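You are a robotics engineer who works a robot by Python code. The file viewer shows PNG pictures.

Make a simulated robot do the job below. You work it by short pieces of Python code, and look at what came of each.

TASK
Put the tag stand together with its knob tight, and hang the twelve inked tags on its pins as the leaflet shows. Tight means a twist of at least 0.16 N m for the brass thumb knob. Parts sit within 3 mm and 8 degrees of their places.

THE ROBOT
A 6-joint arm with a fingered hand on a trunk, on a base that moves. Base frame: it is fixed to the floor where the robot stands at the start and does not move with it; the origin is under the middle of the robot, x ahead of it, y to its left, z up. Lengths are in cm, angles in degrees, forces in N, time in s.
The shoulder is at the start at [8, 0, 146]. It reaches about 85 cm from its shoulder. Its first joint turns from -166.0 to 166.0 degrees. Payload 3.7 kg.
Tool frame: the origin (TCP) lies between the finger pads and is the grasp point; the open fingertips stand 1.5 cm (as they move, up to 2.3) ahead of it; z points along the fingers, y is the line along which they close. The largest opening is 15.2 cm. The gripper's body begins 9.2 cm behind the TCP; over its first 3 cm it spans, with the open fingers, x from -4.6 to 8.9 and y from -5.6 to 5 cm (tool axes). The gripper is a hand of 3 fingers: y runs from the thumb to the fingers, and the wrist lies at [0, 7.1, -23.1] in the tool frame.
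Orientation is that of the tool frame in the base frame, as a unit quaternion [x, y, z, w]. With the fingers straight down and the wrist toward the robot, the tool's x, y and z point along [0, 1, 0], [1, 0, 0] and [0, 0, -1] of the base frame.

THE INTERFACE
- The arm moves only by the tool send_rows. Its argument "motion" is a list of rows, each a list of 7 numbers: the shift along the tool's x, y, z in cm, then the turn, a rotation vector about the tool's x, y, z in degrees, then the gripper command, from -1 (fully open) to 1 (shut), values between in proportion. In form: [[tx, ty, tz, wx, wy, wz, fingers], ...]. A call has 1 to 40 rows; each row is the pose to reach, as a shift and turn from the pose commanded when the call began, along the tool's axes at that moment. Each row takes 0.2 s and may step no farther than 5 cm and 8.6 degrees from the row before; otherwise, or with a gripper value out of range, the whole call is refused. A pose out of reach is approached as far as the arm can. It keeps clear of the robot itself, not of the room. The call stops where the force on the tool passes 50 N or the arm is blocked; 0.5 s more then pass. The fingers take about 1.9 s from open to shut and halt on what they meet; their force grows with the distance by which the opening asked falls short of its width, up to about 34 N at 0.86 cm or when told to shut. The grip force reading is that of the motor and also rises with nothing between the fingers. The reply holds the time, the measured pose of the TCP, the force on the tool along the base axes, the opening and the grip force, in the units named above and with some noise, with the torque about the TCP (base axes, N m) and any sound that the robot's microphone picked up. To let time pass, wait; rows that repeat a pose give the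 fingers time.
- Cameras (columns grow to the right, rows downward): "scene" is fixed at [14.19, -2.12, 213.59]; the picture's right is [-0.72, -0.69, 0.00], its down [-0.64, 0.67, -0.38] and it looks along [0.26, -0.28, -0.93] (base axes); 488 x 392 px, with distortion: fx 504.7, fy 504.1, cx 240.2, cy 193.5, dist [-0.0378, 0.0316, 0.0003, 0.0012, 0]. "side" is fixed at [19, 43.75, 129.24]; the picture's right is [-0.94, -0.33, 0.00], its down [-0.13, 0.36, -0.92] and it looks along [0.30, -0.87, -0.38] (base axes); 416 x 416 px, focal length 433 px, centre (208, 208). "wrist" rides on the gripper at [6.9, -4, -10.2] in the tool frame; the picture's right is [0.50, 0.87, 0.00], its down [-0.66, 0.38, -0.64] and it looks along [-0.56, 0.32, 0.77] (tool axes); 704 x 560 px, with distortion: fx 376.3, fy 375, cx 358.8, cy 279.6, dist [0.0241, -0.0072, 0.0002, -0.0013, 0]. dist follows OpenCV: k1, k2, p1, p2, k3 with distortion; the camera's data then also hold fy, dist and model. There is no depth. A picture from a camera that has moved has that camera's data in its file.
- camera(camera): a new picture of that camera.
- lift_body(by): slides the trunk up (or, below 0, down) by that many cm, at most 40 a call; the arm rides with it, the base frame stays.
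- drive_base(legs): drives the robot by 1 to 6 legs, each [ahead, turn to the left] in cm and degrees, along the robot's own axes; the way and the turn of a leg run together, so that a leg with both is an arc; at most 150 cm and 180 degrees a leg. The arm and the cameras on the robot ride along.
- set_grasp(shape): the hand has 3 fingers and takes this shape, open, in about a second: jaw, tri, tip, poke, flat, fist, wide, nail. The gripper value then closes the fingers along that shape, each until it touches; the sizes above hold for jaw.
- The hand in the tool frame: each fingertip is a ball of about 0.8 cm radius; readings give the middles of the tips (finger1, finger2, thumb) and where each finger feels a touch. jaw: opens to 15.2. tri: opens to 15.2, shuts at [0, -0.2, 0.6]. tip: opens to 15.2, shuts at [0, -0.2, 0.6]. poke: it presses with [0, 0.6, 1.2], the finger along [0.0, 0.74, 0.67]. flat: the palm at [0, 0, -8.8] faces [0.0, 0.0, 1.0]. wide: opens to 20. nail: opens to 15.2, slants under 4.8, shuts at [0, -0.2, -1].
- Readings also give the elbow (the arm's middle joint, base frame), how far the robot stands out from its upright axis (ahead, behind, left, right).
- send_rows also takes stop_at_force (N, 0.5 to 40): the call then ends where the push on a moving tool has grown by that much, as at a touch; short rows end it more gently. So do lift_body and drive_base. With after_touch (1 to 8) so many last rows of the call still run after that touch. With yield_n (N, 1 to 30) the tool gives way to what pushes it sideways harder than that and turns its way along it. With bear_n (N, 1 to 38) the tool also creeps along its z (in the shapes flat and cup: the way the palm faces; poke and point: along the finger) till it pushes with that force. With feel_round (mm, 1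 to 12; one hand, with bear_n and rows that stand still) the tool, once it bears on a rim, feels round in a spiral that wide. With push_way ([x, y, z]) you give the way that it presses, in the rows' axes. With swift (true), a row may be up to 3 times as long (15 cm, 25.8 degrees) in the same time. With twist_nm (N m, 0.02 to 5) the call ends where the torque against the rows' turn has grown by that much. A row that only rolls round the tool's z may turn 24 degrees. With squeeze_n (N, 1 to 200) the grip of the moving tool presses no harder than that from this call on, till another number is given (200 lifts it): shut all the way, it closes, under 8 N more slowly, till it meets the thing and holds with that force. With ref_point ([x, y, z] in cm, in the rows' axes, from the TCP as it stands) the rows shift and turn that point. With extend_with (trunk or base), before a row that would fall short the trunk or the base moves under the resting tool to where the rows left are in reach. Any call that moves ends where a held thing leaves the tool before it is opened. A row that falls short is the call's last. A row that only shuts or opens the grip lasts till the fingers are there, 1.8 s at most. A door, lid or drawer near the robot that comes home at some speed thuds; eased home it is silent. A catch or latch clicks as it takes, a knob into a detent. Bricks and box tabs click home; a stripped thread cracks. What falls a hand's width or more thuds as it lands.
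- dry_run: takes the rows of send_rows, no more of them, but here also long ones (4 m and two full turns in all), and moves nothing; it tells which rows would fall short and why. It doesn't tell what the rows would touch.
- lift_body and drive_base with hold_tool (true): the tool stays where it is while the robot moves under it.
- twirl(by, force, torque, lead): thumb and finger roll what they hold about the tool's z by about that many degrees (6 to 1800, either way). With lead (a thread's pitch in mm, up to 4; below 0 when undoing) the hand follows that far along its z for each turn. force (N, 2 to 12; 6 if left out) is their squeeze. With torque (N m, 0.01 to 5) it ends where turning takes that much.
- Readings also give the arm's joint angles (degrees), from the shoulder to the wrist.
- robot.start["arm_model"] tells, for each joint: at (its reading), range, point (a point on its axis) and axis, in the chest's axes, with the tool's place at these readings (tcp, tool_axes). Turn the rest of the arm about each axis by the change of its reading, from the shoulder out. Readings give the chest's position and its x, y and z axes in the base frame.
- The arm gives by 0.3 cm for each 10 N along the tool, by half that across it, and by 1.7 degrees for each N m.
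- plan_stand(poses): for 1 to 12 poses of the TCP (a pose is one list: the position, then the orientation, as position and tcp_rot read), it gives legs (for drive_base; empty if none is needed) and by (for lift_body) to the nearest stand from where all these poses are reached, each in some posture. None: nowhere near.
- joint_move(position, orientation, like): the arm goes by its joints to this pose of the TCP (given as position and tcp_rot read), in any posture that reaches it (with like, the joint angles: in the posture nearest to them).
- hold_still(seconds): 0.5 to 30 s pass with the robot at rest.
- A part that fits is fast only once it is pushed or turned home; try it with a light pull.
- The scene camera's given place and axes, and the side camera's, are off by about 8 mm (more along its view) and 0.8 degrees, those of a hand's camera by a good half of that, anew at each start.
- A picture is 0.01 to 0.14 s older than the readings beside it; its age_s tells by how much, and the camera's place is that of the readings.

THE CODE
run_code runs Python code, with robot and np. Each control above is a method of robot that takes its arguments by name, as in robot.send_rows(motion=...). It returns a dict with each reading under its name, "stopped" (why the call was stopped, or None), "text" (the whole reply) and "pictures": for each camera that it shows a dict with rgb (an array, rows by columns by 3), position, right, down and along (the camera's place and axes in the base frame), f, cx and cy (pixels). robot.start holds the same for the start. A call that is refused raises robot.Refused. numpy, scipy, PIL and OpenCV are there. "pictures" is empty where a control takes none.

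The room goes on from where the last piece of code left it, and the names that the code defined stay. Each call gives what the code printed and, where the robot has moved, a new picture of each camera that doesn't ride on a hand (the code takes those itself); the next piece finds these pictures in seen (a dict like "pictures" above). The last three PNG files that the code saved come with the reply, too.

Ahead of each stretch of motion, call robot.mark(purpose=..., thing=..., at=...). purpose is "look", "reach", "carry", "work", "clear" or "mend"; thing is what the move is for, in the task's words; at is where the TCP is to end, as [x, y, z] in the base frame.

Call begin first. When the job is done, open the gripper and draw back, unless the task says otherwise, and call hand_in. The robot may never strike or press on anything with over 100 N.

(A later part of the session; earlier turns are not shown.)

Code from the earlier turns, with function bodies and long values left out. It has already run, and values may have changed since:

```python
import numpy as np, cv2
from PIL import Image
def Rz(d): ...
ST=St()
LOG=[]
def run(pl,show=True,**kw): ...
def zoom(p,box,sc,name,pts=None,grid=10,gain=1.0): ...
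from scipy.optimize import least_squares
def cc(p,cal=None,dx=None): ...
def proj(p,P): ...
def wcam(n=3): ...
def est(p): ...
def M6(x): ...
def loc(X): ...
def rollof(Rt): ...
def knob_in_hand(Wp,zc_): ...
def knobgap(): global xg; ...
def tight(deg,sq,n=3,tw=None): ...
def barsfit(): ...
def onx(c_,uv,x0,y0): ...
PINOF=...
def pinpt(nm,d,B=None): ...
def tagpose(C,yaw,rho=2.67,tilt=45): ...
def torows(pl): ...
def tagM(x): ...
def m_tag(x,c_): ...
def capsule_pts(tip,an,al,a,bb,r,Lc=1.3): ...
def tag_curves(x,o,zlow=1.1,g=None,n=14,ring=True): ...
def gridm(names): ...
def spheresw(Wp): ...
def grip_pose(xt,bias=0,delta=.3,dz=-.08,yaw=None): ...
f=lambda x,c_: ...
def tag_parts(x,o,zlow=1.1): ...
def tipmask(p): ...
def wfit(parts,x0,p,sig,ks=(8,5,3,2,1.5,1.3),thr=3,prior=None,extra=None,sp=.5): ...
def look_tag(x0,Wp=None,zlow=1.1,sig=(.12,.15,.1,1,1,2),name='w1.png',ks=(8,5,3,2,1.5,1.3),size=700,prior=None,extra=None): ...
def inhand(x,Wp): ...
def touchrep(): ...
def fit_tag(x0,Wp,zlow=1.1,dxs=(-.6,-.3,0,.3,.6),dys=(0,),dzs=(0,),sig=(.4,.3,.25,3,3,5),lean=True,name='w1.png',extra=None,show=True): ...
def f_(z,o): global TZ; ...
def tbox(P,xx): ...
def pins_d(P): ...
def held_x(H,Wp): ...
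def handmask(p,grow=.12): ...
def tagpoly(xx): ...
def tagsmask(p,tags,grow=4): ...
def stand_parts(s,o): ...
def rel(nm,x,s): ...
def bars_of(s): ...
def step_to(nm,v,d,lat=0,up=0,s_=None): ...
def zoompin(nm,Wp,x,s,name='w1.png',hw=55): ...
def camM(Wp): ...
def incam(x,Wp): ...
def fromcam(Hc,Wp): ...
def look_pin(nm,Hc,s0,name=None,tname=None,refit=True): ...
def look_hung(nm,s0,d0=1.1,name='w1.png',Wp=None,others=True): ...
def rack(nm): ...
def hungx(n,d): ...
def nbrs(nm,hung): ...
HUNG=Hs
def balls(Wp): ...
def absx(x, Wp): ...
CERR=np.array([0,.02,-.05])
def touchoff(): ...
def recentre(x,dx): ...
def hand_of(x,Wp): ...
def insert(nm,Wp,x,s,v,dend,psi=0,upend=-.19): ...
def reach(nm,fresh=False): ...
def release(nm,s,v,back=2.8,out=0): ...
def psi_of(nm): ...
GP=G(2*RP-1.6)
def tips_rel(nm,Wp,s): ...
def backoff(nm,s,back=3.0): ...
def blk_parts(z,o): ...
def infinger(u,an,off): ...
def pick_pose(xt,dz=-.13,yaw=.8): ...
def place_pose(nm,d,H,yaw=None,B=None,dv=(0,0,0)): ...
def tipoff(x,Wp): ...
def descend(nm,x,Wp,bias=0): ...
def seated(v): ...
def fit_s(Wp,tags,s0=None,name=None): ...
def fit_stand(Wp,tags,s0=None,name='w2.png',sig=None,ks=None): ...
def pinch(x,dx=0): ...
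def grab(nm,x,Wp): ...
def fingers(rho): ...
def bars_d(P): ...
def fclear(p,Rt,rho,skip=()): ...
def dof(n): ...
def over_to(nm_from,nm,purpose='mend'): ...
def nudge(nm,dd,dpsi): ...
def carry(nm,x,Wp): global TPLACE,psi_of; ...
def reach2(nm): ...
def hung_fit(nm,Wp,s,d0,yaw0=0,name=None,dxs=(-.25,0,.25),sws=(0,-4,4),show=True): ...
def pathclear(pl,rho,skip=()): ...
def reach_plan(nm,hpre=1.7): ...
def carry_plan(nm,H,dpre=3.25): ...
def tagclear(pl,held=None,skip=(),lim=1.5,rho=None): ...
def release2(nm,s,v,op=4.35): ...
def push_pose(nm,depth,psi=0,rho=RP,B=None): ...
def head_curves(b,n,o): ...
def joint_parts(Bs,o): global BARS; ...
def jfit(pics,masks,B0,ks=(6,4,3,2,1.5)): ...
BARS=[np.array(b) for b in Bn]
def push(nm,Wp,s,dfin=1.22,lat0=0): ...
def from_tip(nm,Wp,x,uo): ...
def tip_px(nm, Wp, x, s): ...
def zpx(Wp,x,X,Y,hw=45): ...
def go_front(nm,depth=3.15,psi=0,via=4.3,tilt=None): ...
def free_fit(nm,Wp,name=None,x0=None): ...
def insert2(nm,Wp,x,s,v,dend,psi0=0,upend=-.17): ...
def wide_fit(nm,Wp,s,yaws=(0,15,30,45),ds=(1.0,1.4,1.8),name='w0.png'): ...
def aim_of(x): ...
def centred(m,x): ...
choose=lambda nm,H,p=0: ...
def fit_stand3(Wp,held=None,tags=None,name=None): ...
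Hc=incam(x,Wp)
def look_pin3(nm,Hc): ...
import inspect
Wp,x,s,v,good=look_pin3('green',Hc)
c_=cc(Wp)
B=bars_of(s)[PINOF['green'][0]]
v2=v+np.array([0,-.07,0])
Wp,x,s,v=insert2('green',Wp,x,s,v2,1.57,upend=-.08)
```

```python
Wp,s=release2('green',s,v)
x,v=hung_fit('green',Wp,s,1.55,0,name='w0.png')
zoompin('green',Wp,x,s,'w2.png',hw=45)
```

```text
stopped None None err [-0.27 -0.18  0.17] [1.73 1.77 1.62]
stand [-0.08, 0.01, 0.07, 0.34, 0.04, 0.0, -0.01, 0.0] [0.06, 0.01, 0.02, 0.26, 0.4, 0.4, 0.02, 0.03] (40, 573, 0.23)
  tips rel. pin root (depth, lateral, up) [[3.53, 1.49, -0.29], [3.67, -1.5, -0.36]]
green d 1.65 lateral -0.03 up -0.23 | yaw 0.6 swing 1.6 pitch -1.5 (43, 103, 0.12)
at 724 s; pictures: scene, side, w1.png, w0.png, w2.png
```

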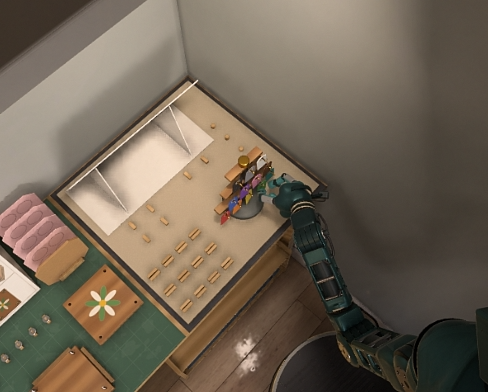

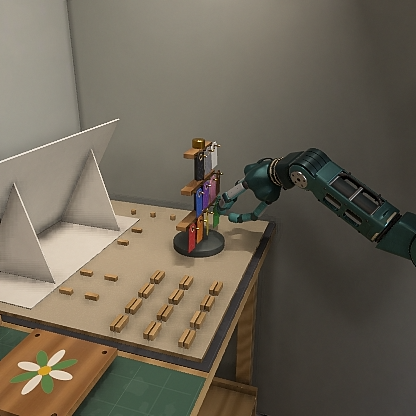

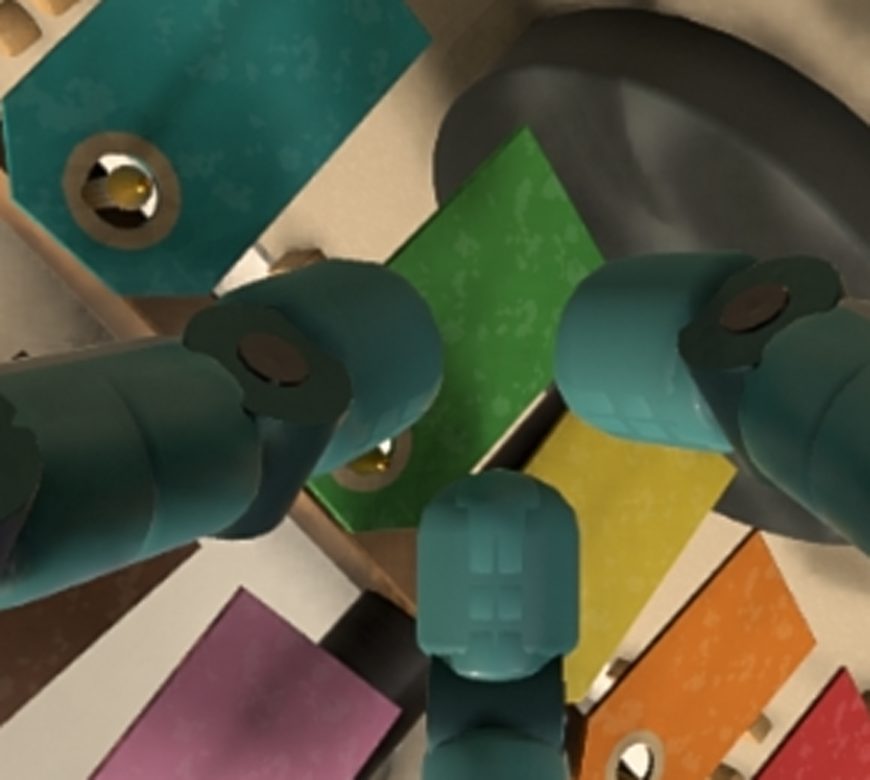

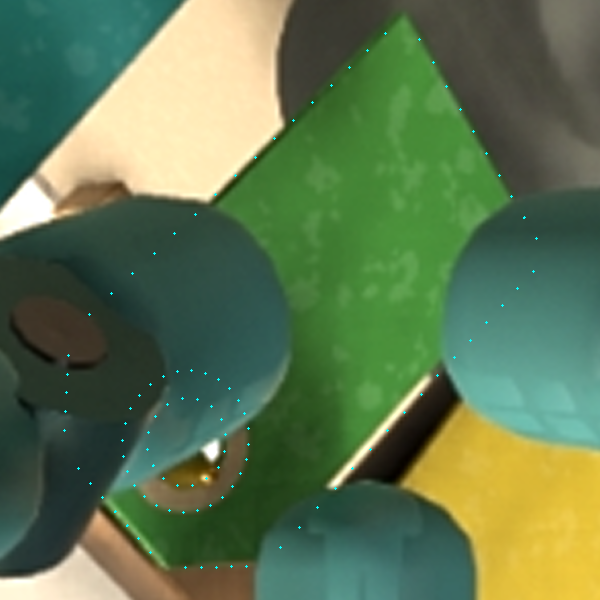

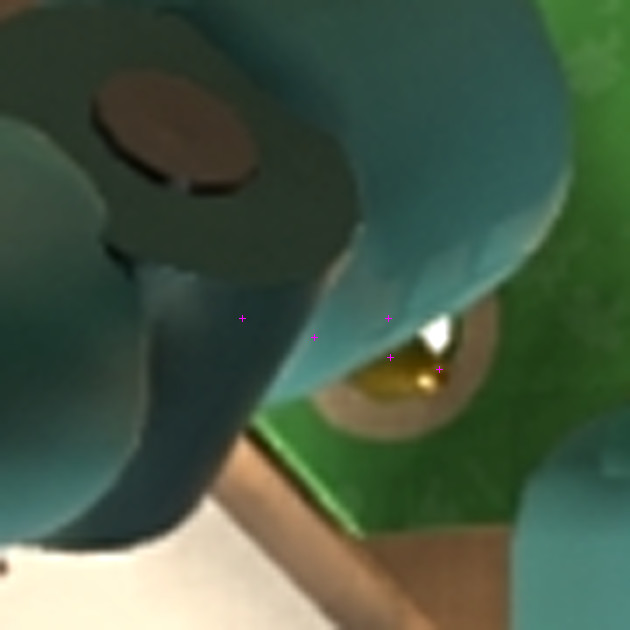

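```python
Wp,x,s,v=push('green',Wp,s,dfin=1.22)
Image.fromarray(Wp['rgb']).save('w1.png')
print(((balls(Wp)[1:]-x[:3])@M6(BARS[0])).round(2))
```

```text
tips rel. pin root (depth, lateral, up) [[3.53, 1.49, -0.29], [3.67, -1.5, -0.36]]
  stopped None None err [-0.07 -0.12  0.24] [1.68 1.65 1.79]
stand [-0.11, -0.08, 0.06, 0.34, 0.01, 0.0, -0.0, 0.0] [0.06, 0.02, 0.02, 0.22, 0.4, 0.4, 0.02, 0.03] (46, 573, 0.2)
  tips rel. pin root (depth, lateral, up) [[2.03, 1.13, -0.16], [2.16, -1.81, -0.05]]
green d 1.15 lateral 0.10 up -0.27 | yaw -4.9 swing -2.1 pitch -0.7 (51, 103, 0.09)
[[-0.89  1.03  0.11]
 [-1.01 -1.91  0.22]]
at 726 s; pictures: scene, side, w2.png, w1.png
```

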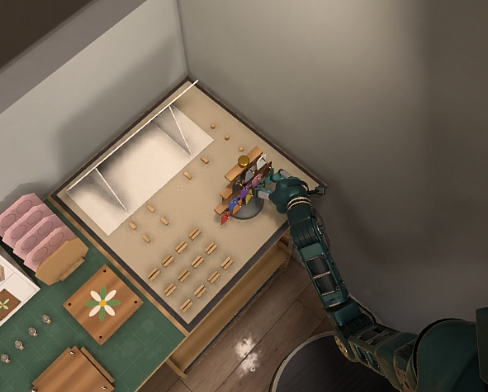

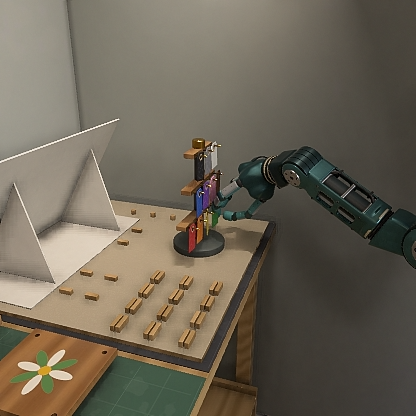

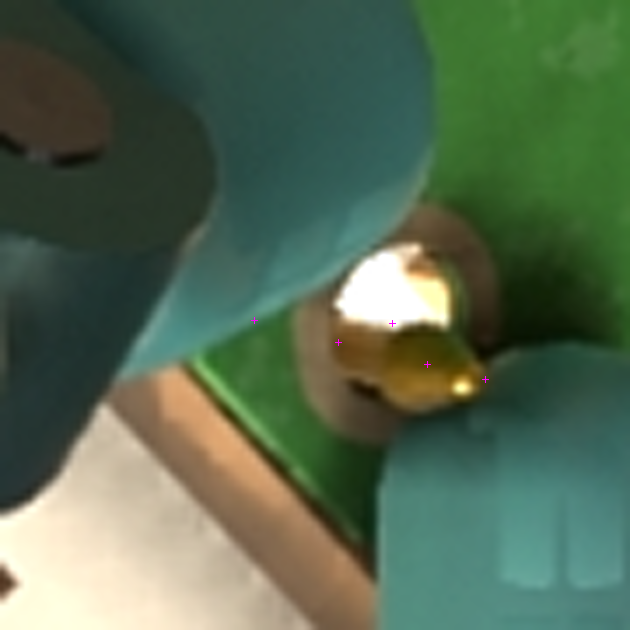

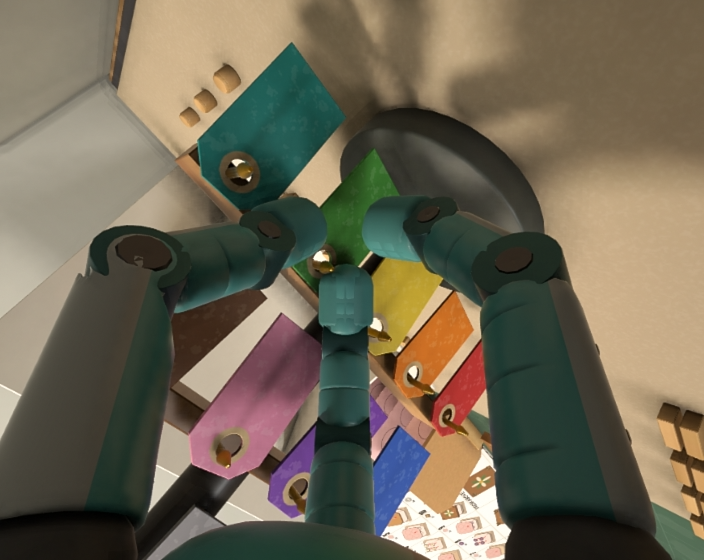

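```python
s3=fit_stand3(Wp,x)
for nm in ['green','yellow','teal','pink','orange']:
    try:
        xx,vv=hung_fit(nm,Wp,s,1.05,0,name='w0.png' if nm=='yellow' else None)
    except Exception as e: print(nm,e)
zoom(Wp,(270,130,470,370),4,'w1.png',grid=0)
```

```text
stand3 [-0.05 -0.11  0.06] 47
green d 1.11 lateral 0.11 up -0.28 | yaw -5.8 swing -2.5 pitch -0.6 (55, 103, 0.1)
yellow d 1.07 lateral 0.10 up -0.26 | yaw 11.7 swing -2.6 pitch -1.9 (37, 103, 0.12)
teal d 0.44 lateral 0.18 up -0.27 | yaw 0.5 swing -5.9 pitch -0.9 (93, 103, 0.12)
pink d 1.34 lateral 0.20 up -0.27 | yaw 0.7 swing -5.1 pitch -0.5 (79, 103, 0.14)
orange d 0.93 lateral -0.23 up -0.28 | yaw 1.2 swing 5.8 pitch -0.8 (76, 103, 0.11)
at 726 s; pictures: w0.png, w1.png
```

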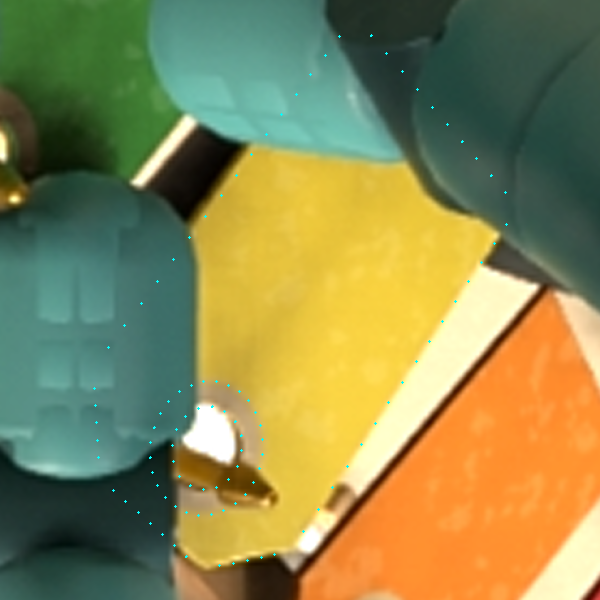

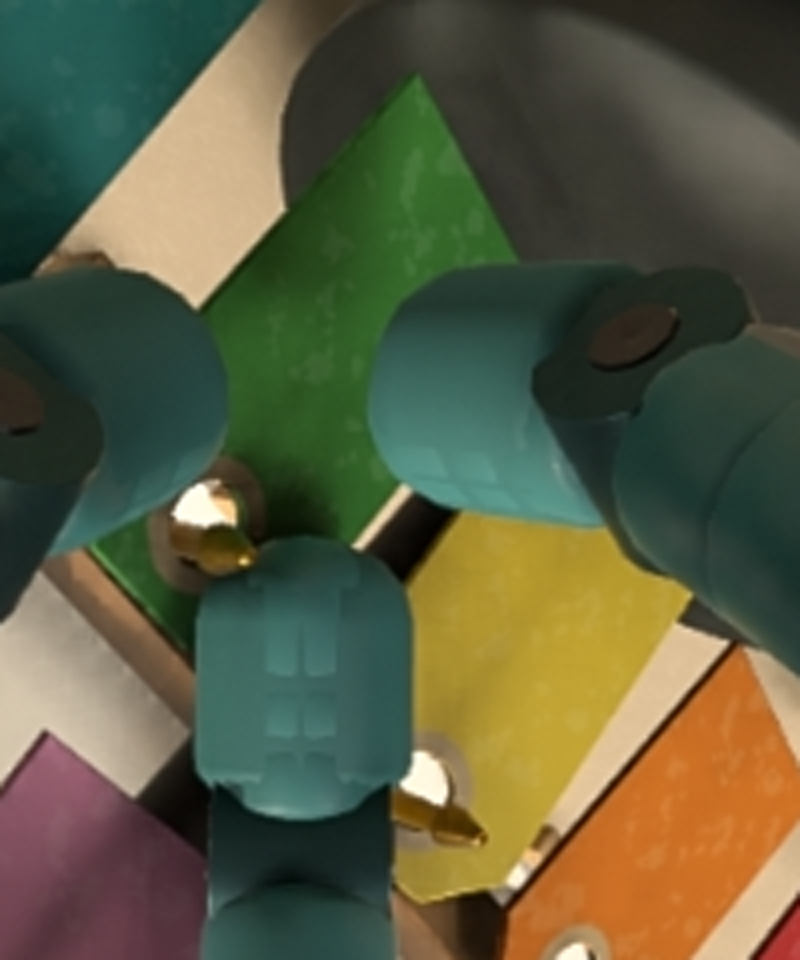

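```python
M=M6(BARS[0]);p0=ST.cp.copy();R0=ST.cR.copy()
mid=balls(Wp)[1:].mean(0);arm=mid-est(Wp)[0]
def pp(dv,psi):
    return (p0+M@np.array(dv)+arm-Rz(psi)@arm,Rz(psi)@R0,GP)
pl=[pp([-.18,.12,0],1),pp([-.22,.28,-.03],2.5),pp([-.08,.28,-.03],2.5),pp([.04,.28,-.03],2.5)]
robot.mark(purpose='work',thing='green tag',at=pl[-1][0].round(1).tolist())
r=run(pl,show=False);print(r['stopped'],r.get('touch'),(ST.p-ST.cp).round(2))
Wp=wcam(3);s=fit_stand(Wp,list(HUNG.values())+[hungx('green',1.)],name=None);tips_rel('green',Wp,s)
x,v=hung_fit('green',Wp,s,1.,0,name='w0.png');zoompin('green',Wp,x,s,'w2.png',hw=45)
print(((balls(Wp)[1:]-x[:3])@M6(BARS[0])).round(2))
Image.fromarray(Wp['rgb']).save('w1.png')
```

```text
None None [-0.1  -0.22  0.19]
stand [-0.03, -0.05, 0.0, 0.29, 0.0, 0.0, -0.0, 0.0] [0.06, 0.01, 0.02, 0.25, 0.4, 0.4, 0.02, 0.03] (36, 573, 0.17)
  tips rel. pin root (depth, lateral, up) [[2.01, 1.34, -0.17], [2.02, -1.6, -0.06]]
green d 0.96 lateral 0.17 up -0.30 | yaw 4.2 swing -5.6 pitch -0.1 (46, 103, 0.1)
[[-1.05  1.17  0.13]
 [-1.04 -1.77  0.24]]
at 727 s; pictures: scene, side, w0.png, w2.png, w1.png
```

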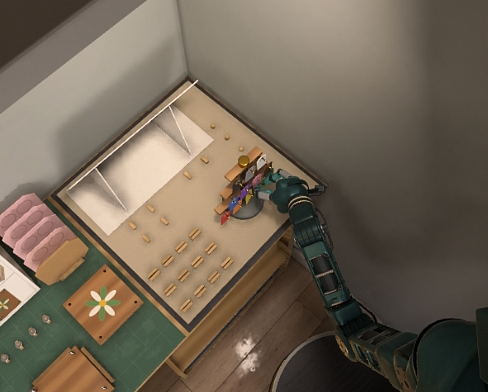

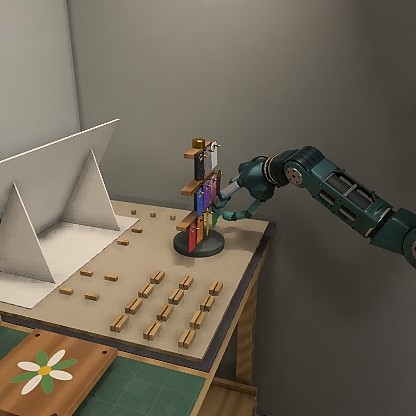

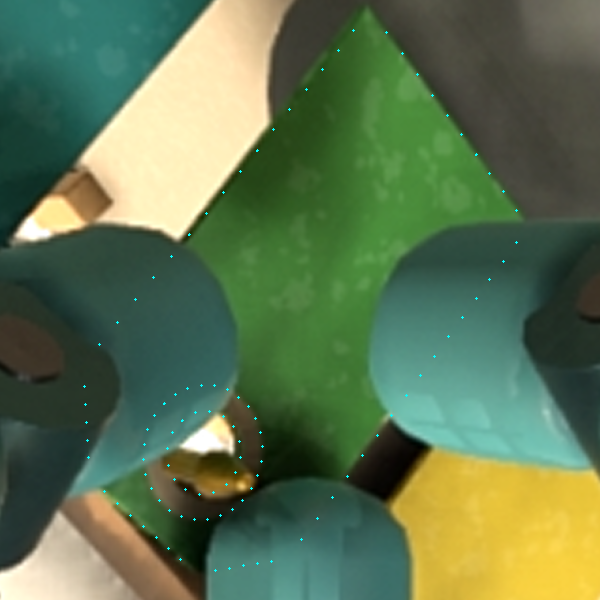

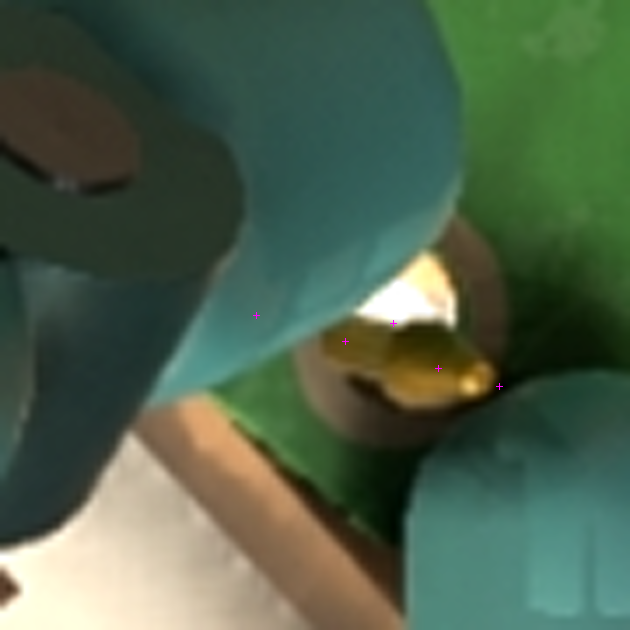

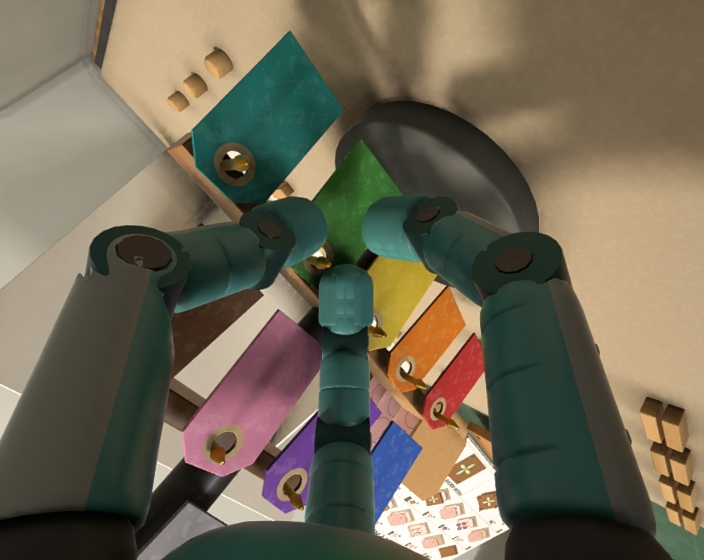

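```python
HUNG['green']=absx(x,Wp)
xy,vy=wide_fit('yellow',Wp,s,yaws=(-35,-25,-15,-5,5,15),ds=(.8,1.1,1.4),name='w0.png')
xt=free_fit('teal',Wp,'w2.png')
for nm in ['teal','pink','orange','red','purple']:
    hung_fit(nm,Wp,s,1.0,0)
zoom(Wp,(150,20,360,240),4,'w1.png',grid=0)
```

```text
[ 48.61 -41.32  89.51  10.3   -3.87  -0.48] (28, 103, 0.06)
yellow d 1.08  lateral 0.02  up -0.22  yaw 12.3
teal d 0.34 lateral 0.08 up -0.26 | yaw 0.7(±0.8) swing -5.6 pitch -1.0 (97, 103, 0.11)
teal d 0.36 lateral 0.14 up -0.26 | yaw 0.3 swing -5.5 pitch -1.0 (97, 103, 0.1)
pink d 1.41 lateral 0.16 up -0.26 | yaw 0.9 swing -4.4 pitch -0.8 (78, 103, 0.12)
orange d 0.80 lateral -0.15 up -0.31 | yaw 2.1 swing 4.4 pitch -0.4 (88, 103, 0.12)
red d 0.86 lateral -0.15 up -0.32 | yaw 0.5 swing 3.9 pitch -0.1 (44, 103, 0.08)
purple d 1.33 lateral -0.16 up -0.27 | yaw -1.0 swing 4.9 pitch 0.2 (60, 103, 0.09)
at 727 s; pictures: w0.png, w2.png, w1.png
```

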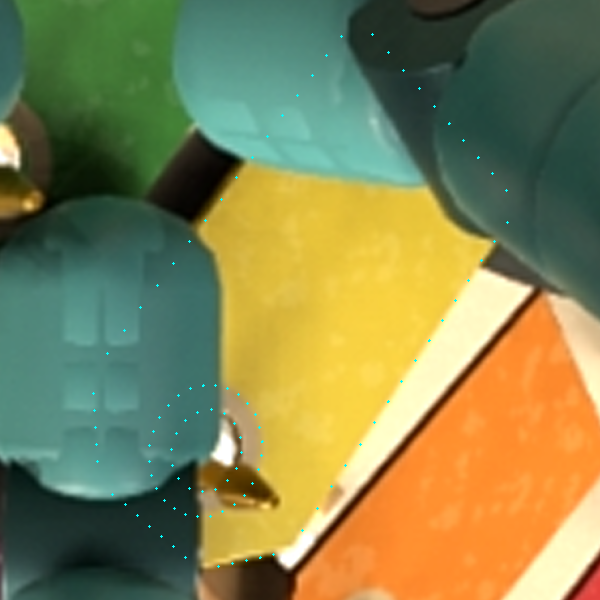

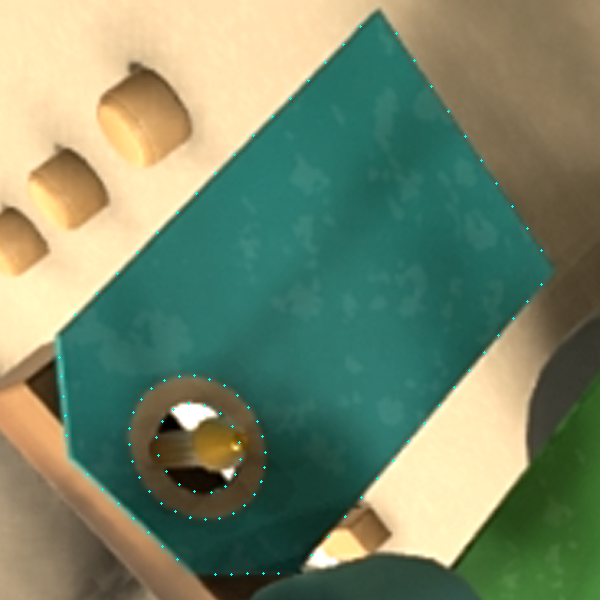

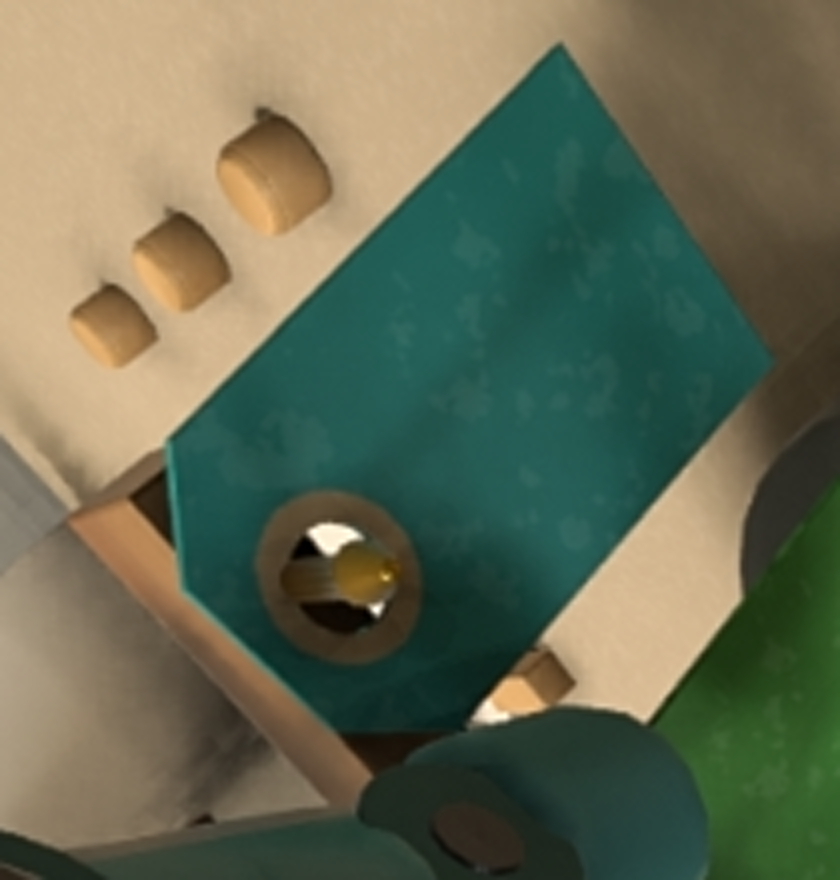

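```python
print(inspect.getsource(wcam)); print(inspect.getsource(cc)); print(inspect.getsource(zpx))
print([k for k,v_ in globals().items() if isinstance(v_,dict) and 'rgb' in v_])
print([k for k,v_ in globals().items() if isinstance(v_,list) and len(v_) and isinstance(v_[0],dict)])
c_=cc(Wp);B=BARS[0]
print(proj(c_,np.array([pinpt('teal',d) for d in (0,.5,1,1.95,2.52)]+[xt[:3]])).round(1))
print(HUNG['teal'],xt, Wp['position'],np.linalg.norm(Wp['position']-xt[:3]))
zoompin('teal',Wp,xt,s,'w2.png',hw=40)
```

```text
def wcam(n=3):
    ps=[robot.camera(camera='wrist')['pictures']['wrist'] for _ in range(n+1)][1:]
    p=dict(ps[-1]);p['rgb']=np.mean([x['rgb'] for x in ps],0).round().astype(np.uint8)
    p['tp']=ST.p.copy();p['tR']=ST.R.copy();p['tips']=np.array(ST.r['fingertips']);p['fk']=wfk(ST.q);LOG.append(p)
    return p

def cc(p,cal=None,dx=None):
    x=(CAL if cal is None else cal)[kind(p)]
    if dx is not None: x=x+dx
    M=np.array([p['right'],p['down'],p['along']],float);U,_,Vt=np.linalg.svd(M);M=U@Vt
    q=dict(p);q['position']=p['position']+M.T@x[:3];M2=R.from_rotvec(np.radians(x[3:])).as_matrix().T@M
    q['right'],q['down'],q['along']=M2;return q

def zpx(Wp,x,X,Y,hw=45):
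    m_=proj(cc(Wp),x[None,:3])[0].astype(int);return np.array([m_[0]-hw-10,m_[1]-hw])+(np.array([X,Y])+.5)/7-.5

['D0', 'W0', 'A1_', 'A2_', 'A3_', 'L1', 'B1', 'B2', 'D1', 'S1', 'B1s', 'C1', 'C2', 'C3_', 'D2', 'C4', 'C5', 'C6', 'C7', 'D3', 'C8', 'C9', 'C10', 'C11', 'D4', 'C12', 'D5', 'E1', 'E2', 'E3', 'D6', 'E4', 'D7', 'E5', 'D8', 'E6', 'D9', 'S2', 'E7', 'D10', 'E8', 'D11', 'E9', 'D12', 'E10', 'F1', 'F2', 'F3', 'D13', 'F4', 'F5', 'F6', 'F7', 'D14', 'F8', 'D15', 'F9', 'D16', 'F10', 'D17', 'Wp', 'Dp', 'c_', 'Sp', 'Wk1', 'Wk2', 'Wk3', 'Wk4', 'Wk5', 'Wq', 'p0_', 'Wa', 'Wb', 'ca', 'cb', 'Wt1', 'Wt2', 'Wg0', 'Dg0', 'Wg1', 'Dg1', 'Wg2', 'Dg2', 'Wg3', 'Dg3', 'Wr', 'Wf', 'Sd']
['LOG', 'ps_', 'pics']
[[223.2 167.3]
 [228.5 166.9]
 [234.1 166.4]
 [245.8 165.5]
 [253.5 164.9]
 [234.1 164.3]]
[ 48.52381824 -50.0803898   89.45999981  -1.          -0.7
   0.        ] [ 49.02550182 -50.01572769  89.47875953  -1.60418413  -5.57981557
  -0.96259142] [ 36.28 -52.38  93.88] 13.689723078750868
at 727 s; pictures: w2.png
```

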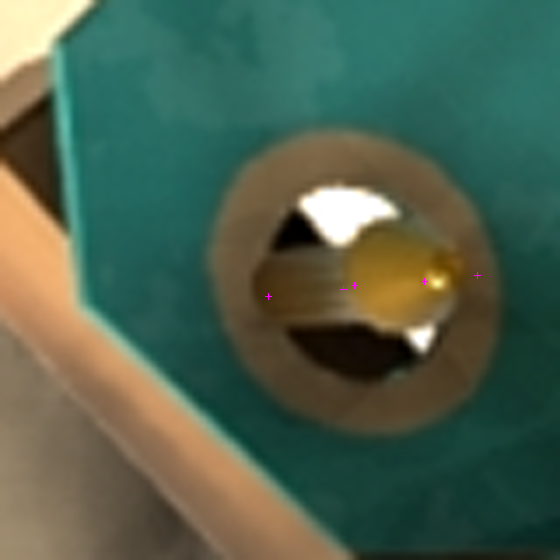

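```python
from_tip('teal',Wp,xt,zpx(Wp,xt,460,268,40))
print(len(LOG))
for i in range(-9,0):
    p=LOG[i];u=proj(cc(p),pinpt('teal',1.)[None])[0]
    print(i,np.round(p['position'],1),u.round(0))
    if 20<u[0]<680 and 20<u[1]<540:
        try: free_fit('teal',p)
        except Exception as e: print(e)
```

```text
teal by tip: d 0.44 lateral 0.20
210
-9 [ 42.6 -21.3  91.2] [881. 894.]
-8 [ 42.4 -21.4  91.4] [883. 898.]
-7 [ 34.  -51.4  93.7] [219. 183.]
teal d 0.37 lateral 0.15 up -0.36 | yaw 1.3(±1.1) swing -5.5 pitch -1.0 (67, 103, 0.07)
-6 [ 34.6 -51.2  93.6] [218. 177.]
teal d 0.36 lateral 0.22 up -0.25 | yaw 1.6(±1.1) swing -5.5 pitch -0.8 (68, 103, 0.06)
-5 [ 34.6 -51.2  93.6] [218. 177.]
teal d 0.36 lateral 0.22 up -0.25 | yaw 1.5(±1.1) swing -5.6 pitch -0.8 (68, 103, 0.06)
-4 [ 36.  -51.1  93.7] [227. 166.]
teal d 0.29 lateral 0.20 up -0.24 | yaw 1.2(±0.9) swing -5.5 pitch -0.8 (82, 103, 0.05)
-3 [ 34.5 -51.8  93.8] [216. 172.]
teal d 0.54 lateral 0.21 up -0.20 | yaw 1.0(±0.9) swing -5.1 pitch -1.1 (95, 103, 0.07)
-2 [ 35.8 -52.1  94. ] [238. 173.]
teal d 0.48 lateral 0.09 up -0.21 | yaw 0.9(±0.8) swing -5.9 pitch -0.8 (93, 103, 0.12)
-1 [ 36.3 -52.4  93.9] [234. 166.]
teal d 0.34 lateral 0.08 up -0.26 | yaw 0.7(±0.8) swing -5.6 pitch -1.0 (97, 103, 0.11)
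at 727 s; pictures: none, as the robot has not moved
```

```python
for i in range(120,len(LOG)-7):
    p=LOG[i];c_=cc(p);P=pinpt('teal',1.);u=proj(c_,P[None])[0];dist=np.linalg.norm(P-p['position']);al=(P-p['position'])@np.array(p['along'])/dist
    if 20<u[0]<680 and 20<u[1]<540 and al>.6 and dist<35:
        ui=proj(c_,(P+[0,0,-2.5])[None])[0].astype(int)
        col=p['rgb'][np.clip(ui[1],0,559),np.clip(ui[0],0,703)]
        print(i,np.round(p['position'],1),u.round(0),round(dist,1),col)
```

```text
121 [ 36.5 -56.9 100.6] [375. 107.] 17.5 [58 50 35]
122 [ 37.9 -56.7 100.6] [397. 101.] 16.5 [49 43 30]
123 [ 35.4 -54.7 100.7] [377. 106.] 17.6 [90 79 58]
124 [ 36.7 -54.7 100.8] [400. 100.] 16.8 [76 66 47]
125 [ 33.7 -54.8 100.8] [356. 113.] 19.0 [131 112  84]
156 [ 35.2 -56.4  94.8] [280. 261.] 15.5 [30 94 88]
157 [ 36.8 -56.4  94.8] [304. 265.] 14.1 [ 33 101  94]
158 [ 34.6 -56.3  93.7] [296. 260.] 15.6 [29 80 75]
159 [ 36.  -56.1  93.5] [305. 263.] 14.3 [34 93 87]
160 [ 32.9 -56.1  93.6] [274. 253.] 17.1 [ 42 108 100]
192 [ 34.9 -47.5  93.3] [101.  43.] 14.2 [28 83 75]
193 [ 34.9 -47.5  93.3] [101.  43.] 14.2 [28 85 76]
194 [ 34.5 -48.   93.3] [118.  66.] 14.4 [35 91 81]
195 [ 34.  -48.7  92.7] [120. 104.] 14.8 [32 93 83]
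196 [ 36.3 -47.8  93.5] [119.  32.] 12.8 [28 85 75]
at 727 s; pictures: none, as the robot has not moved
```

```python
ims=[]
for i in [158,159,160,192,194,195,196,203,207]:
    p=LOG[i];print(i,end=' ')
    xx=free_fit('teal',p)
    u=proj(cc(p),xx[None,:3])[0].astype(int)
    im=Image.fromarray(p['rgb']).crop((u[0]-40,u[1]-40,u[0]+40,u[1]+40)).resize((320,320),Image.BICUBIC);ims.append(np.array(im))
Image.fromarray(np.vstack([np.hstack(ims[i*3:i*3+3]) for i in range(3)])).save('w1.png')
```

```text
158 teal d 1.81 lateral -0.00 up -0.22 | yaw -0.3(±1.1) swing -0.3 pitch 0.6 (49, 103, 0.1)
159 teal d 0.82 lateral 0.08 up -0.27 | yaw 1.6(±1.2) swing -0.8 pitch -0.5 (43, 103, 0.1)
160 teal d 0.79 lateral -0.00 up -0.25 | yaw 1.4(±1.1) swing -0.8 pitch -0.1 (70, 103, 0.14)
192 teal d 0.69 lateral 0.15 up -0.37 | yaw 0.1(±2.2) swing -5.6 pitch -0.4 (72, 103, 0.09)
194 teal d 0.67 lateral 0.12 up -0.24 | yaw 0.7(±1.9) swing -5.1 pitch -0.5 (80, 103, 0.09)
195 teal d 0.60 lateral 0.15 up -0.32 | yaw 1.5(±1.5) swing -5.2 pitch -1.0 (92, 103, 0.09)
196 teal d 0.34 lateral 0.10 up -0.35 | yaw -0.8(±2.2) swing -5.9 pitch -0.4 (67, 103, 0.11)
203 teal d 0.37 lateral 0.15 up -0.36 | yaw 1.3(±1.1) swing -5.5 pitch -1.0 (67, 103, 0.07)
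207 teal d 0.54 lateral 0.21 up -0.20 | yaw 1.0(±0.9) swing -5.1 pitch -1.1 (95, 103, 0.07)
at 727 s; pictures: w1.png
```

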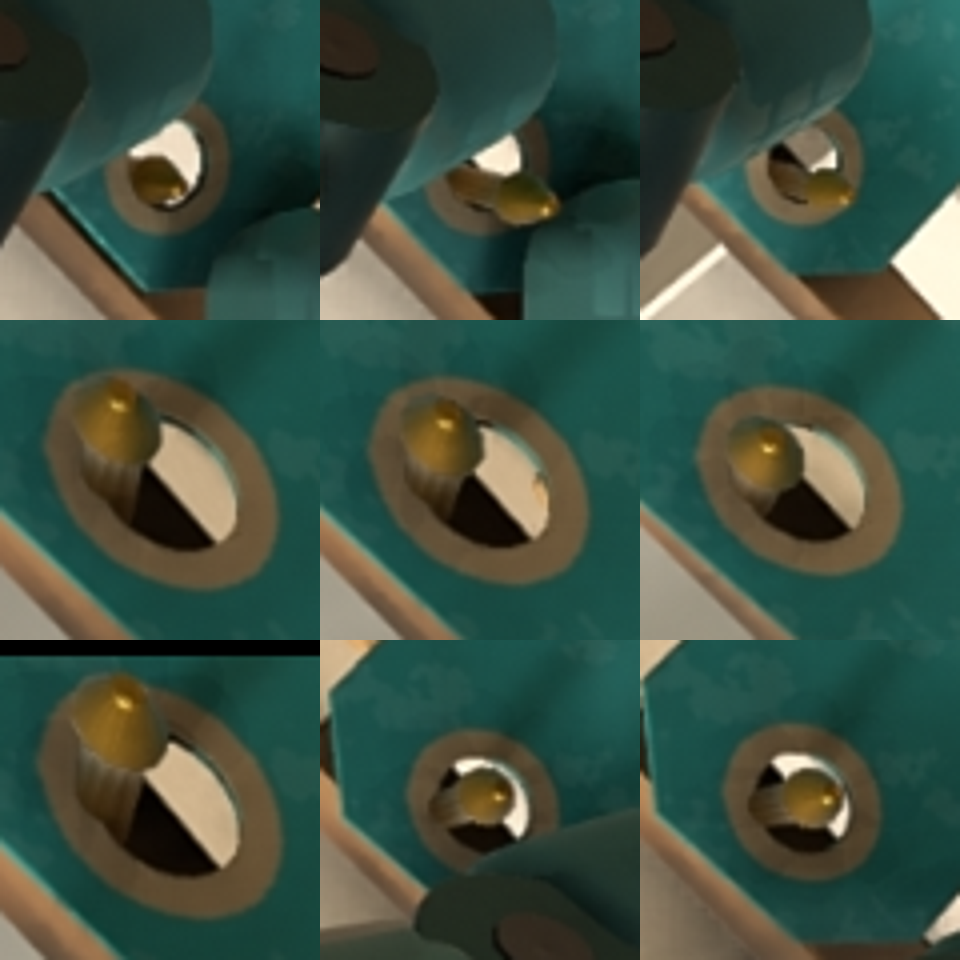

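```python
TF={}
ims=[]
for i in [159,160,192,195,196,203,208,209]:
    p=LOG[i];xx=free_fit('teal',p);TF[i]=xx
    u=proj(cc(p),xx[None,:3])[0].astype(int)
    im=Image.fromarray(p['rgb']).crop((u[0]-30,u[1]-40,u[0]+30,u[1]+20)).resize((360,360),Image.BICUBIC)
    a=np.array(im).copy();a=np.clip(a*1.3,0,255).astype(np.uint8)
    M=M6(BARS[0])
    for dd,col in((.4,(255,0,0)),(.8,(0,255,0))):
        lat=-.16 if i>170 else -.02
        o=xx[:3]+M@[0,lat,np.sqrt(.29**2-lat**2)]
        th=np.linspace(0,2*np.pi,24,endpoint=False)
        pts=[o+M@[-(2.52-dd),0,0]]+[o+M@[-(1.95-dd),.25*np.cos(t),.25*np.sin(t)] for t in th]
        for q in proj(cc(p),np.array(pts)):
            q=(q-[u[0]-30,u[1]-40]+.5)*6-.5;cv2.circle(a,(int(round(q[0])),int(round(q[1]))),1,col,-1)
    ims.append(a)
ims.append(ims[-1]*0)
Image.fromarray(np.vstack([np.hstack(ims[i*3:i*3+3]) for i in range(3)])).save('w1.png')
```

```text
teal d 0.82 lateral 0.08 up -0.27 | yaw 1.6(±1.2) swing -0.8 pitch -0.5 (43, 103, 0.1)
teal d 0.79 lateral -0.00 up -0.25 | yaw 1.4(±1.1) swing -0.8 pitch -0.1 (70, 103, 0.14)
teal d 0.69 lateral 0.15 up -0.37 | yaw 0.1(±2.2) swing -5.6 pitch -0.4 (72, 103, 0.09)
teal d 0.60 lateral 0.15 up -0.32 | yaw 1.5(±1.5) swing -5.2 pitch -1.0 (92, 103, 0.09)
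teal d 0.34 lateral 0.10 up -0.35 | yaw -0.8(±2.2) swing -5.9 pitch -0.4 (67, 103, 0.11)
teal d 0.37 lateral 0.15 up -0.36 | yaw 1.3(±1.1) swing -5.5 pitch -1.0 (67, 103, 0.07)
teal d 0.48 lateral 0.09 up -0.21 | yaw 0.9(±0.8) swing -5.9 pitch -0.8 (93, 103, 0.12)
teal d 0.34 lateral 0.08 up -0.26 | yaw 0.7(±0.8) swing -5.6 pitch -1.0 (97, 103, 0.11)
at 727 s; pictures: w1.png
```

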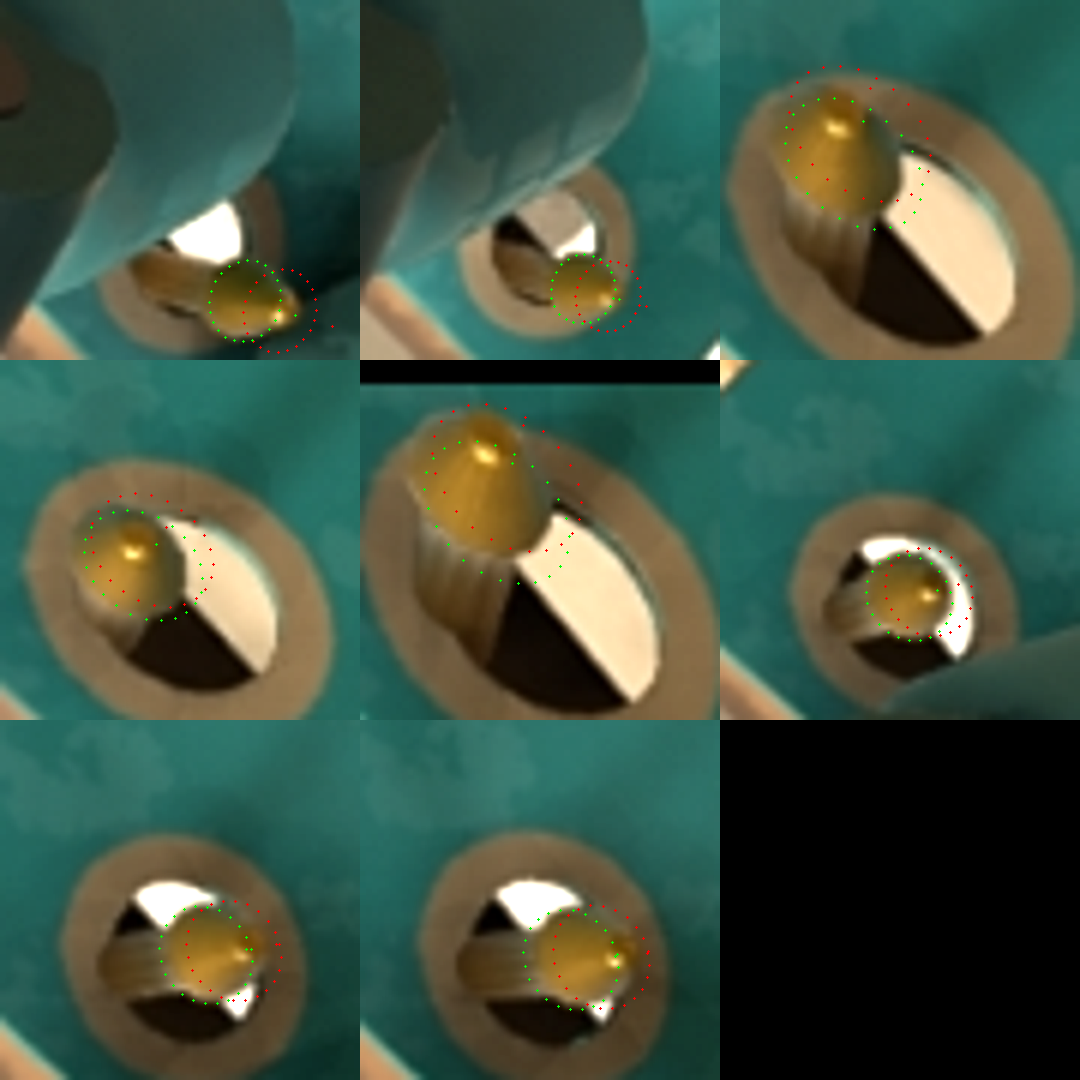

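```python
obs={192:(-20,-8),195:(-14,-5),196:(-17,-24),203:(-3,-1),208:(4,-3),209:(12,-1)}
M=M6(BARS[0])
def res(a):
    o=[]
    for i,off in obs.items():
        c_=cc(LOG[i]);h=TF[i][:3]
        u0=proj(c_,(h+M@[-1.15,-.16,.242])[None])[0]+np.array(off)/6
        o+=list(proj(c_,(h+M@[-a[0],a[1],a[2]])[None])[0]-u0)
    return np.array(o)
a=least_squares(res,[1.15,-.16,.24]);print('d',1.95-a.x[0],a.x,a.fun.round(1))
print(BARS, [pinpt(n,0).round(2) for n in ['red','orange','yellow','green','teal']])
```

```text
d 0.5412424459212675 [ 1.40875755 -0.19135847  0.31842788] [ 0.5 -1.6  0.2 -0.3  0.2  0.6  0.4  0.2 -0.1  0.7 -1.2  0.6]
[array([ 50.80942425, -41.36376172,  90.23999981,  -2.26061742,
         0.        ,   0.        ]), array([ 50.83186243, -41.36526888,  97.44181681,  -0.75885068,
         0.        ,   0.        ]), array([ 50.83596562, -41.3395232 , 104.66479091,  -3.8098494 ,
         0.        ,   0.        ])] [array([ 50.06, -32.53,  89.74]), array([ 49.88, -36.92,  89.74]), array([ 49.71, -41.32,  89.74]), array([ 49.54, -45.72,  89.74]), array([ 49.36, -50.11,  89.74])]
at 727 s; pictures: none, as the robot has not moved
```

```python
HUNG['yellow']=absx(xy,Wp);HUNG['teal']=absx(xt,Wp)
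Wp,s=over_to('green','yellow')
tips_rel('yellow',Wp,s)
xy,vy=wide_fit('yellow',Wp,s,yaws=(-5,5,15,25),ds=(.8,1.1,1.4),name='w0.png')
xg=free_fit('green',Wp,'w2.png');hung_fit('green',Wp,s,1.,0);free_fit('teal',Wp)
Image.fromarray(Wp['rgb']).save('w1.png')
```

```text
0.24
  stopped None err [ 0.06 -0.07 -0.15]
stand [0.06, 0.01, 0.08, 0.34, 0.2, 0.0, 0.0, 0.0] [0.06, 0.02, 0.01, 0.27, 0.27, 0.4, 0.02, 0.03] (55, 573, 0.25)
  tips rel. pin root (depth, lateral, up) [[3.18, 1.27, -0.56], [3.31, -1.67, -0.44]]
[ 48.65 -41.19  89.54  14.36  -4.18  -0.7 ] (47, 103, 0.09)
yellow d 1.12  lateral 0.09  up -0.28  yaw 16.3
green d 1.06 lateral 0.18 up -0.21 | yaw 2.8(±1.0) swing -6.8 pitch -0.9 (93, 103, 0.11)
green d 1.12 lateral 0.18 up -0.30 | yaw 2.5 swing -6.7 pitch -0.7 (93, 103, 0.11)
teal d 0.37 lateral 0.20 up -0.19 | yaw -1.9(±2.3) swing -5.9 pitch -0.8 (74, 103, 0.11)
at 729 s; pictures: scene, side, w0.png, w2.png, w1.png
```

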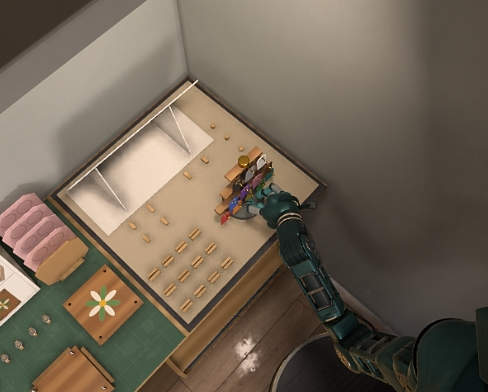

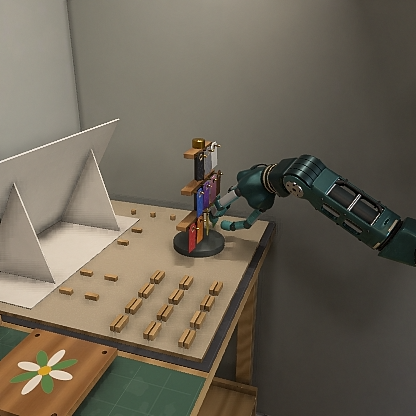

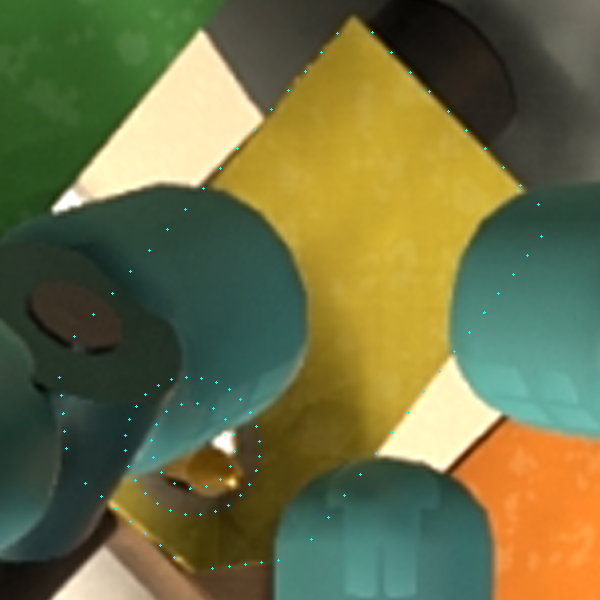

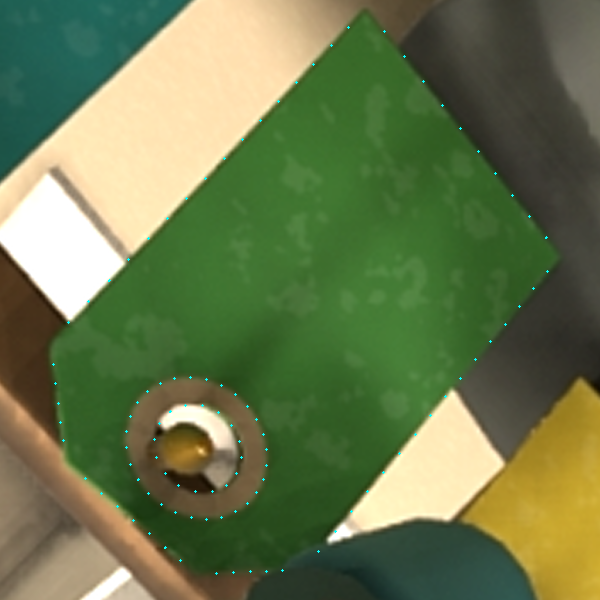

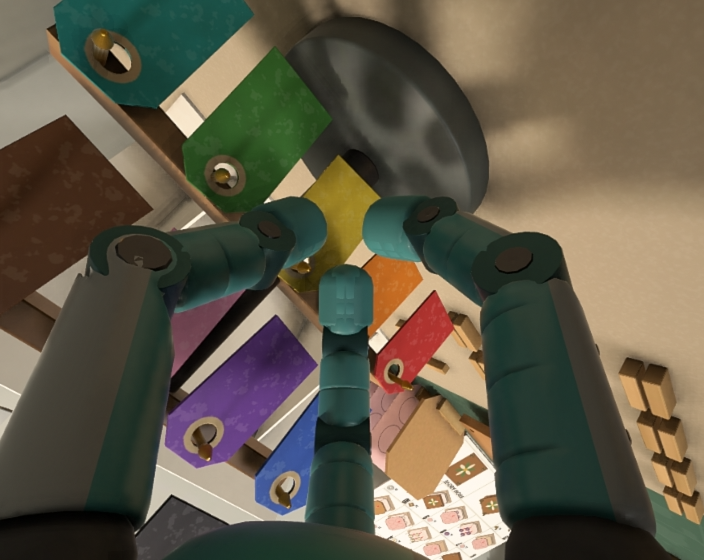

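```python
HUNG['green']=absx(xg,Wp);del HUNG['yellow']
Wp,x,s,v=push('yellow',Wp,s,dfin=1.2,lat0=0.1)
HUNG['yellow']=absx(x,Wp)
print(((balls(Wp)[1:]-x[:3])@M6(BARS[0])).round(2))
wide_fit('yellow',Wp,s,yaws=(-5,5),ds=(.8,1.1),name='w0.png')
free_fit('green',Wp);free_fit('teal',Wp)
Image.fromarray(Wp['rgb']).save('w1.png')
```

```text
tips rel. pin root (depth, lateral, up) [[3.18, 1.27, -0.56], [3.31, -1.67, -0.44]]
  stopped None None err [-0.01 -0.24  0.23] [1.68 1.65 1.79]
stand [0.0, -0.02, -0.01, 0.31, 0.51, 0.0, -0.01, 0.0] [0.05, 0.02, 0.01, 0.25, 0.29, 0.4, 0.02, 0.03] (57, 573, 0.33)
  tips rel. pin root (depth, lateral, up) [[1.93, 1.36, -0.16], [2.05, -1.58, -0.05]]
yellow d 0.96 lateral 0.23 up -0.29 | yaw 0.4 swing -6.9 pitch -0.7 (50, 103, 0.09)
[[-0.97  1.12  0.13]
 [-1.08 -1.82  0.24]]
[ 48.65 -41.34  89.47   5.15  -3.    -1.24] (51, 103, 0.15)
yellow d 1.07  lateral -0.03  up -0.25  yaw 7.1
green d 1.09 lateral 0.14 up -0.31 | yaw 2.9(±0.8) swing -5.6 pitch -0.6 (95, 103, 0.13)
teal d 0.40 lateral 0.16 up -0.29 | yaw -1.0(±2.5) swing -5.9 pitch -0.4 (65, 103, 0.09)
at 731 s; pictures: scene, side, w2.png, w0.png, w1.png
```

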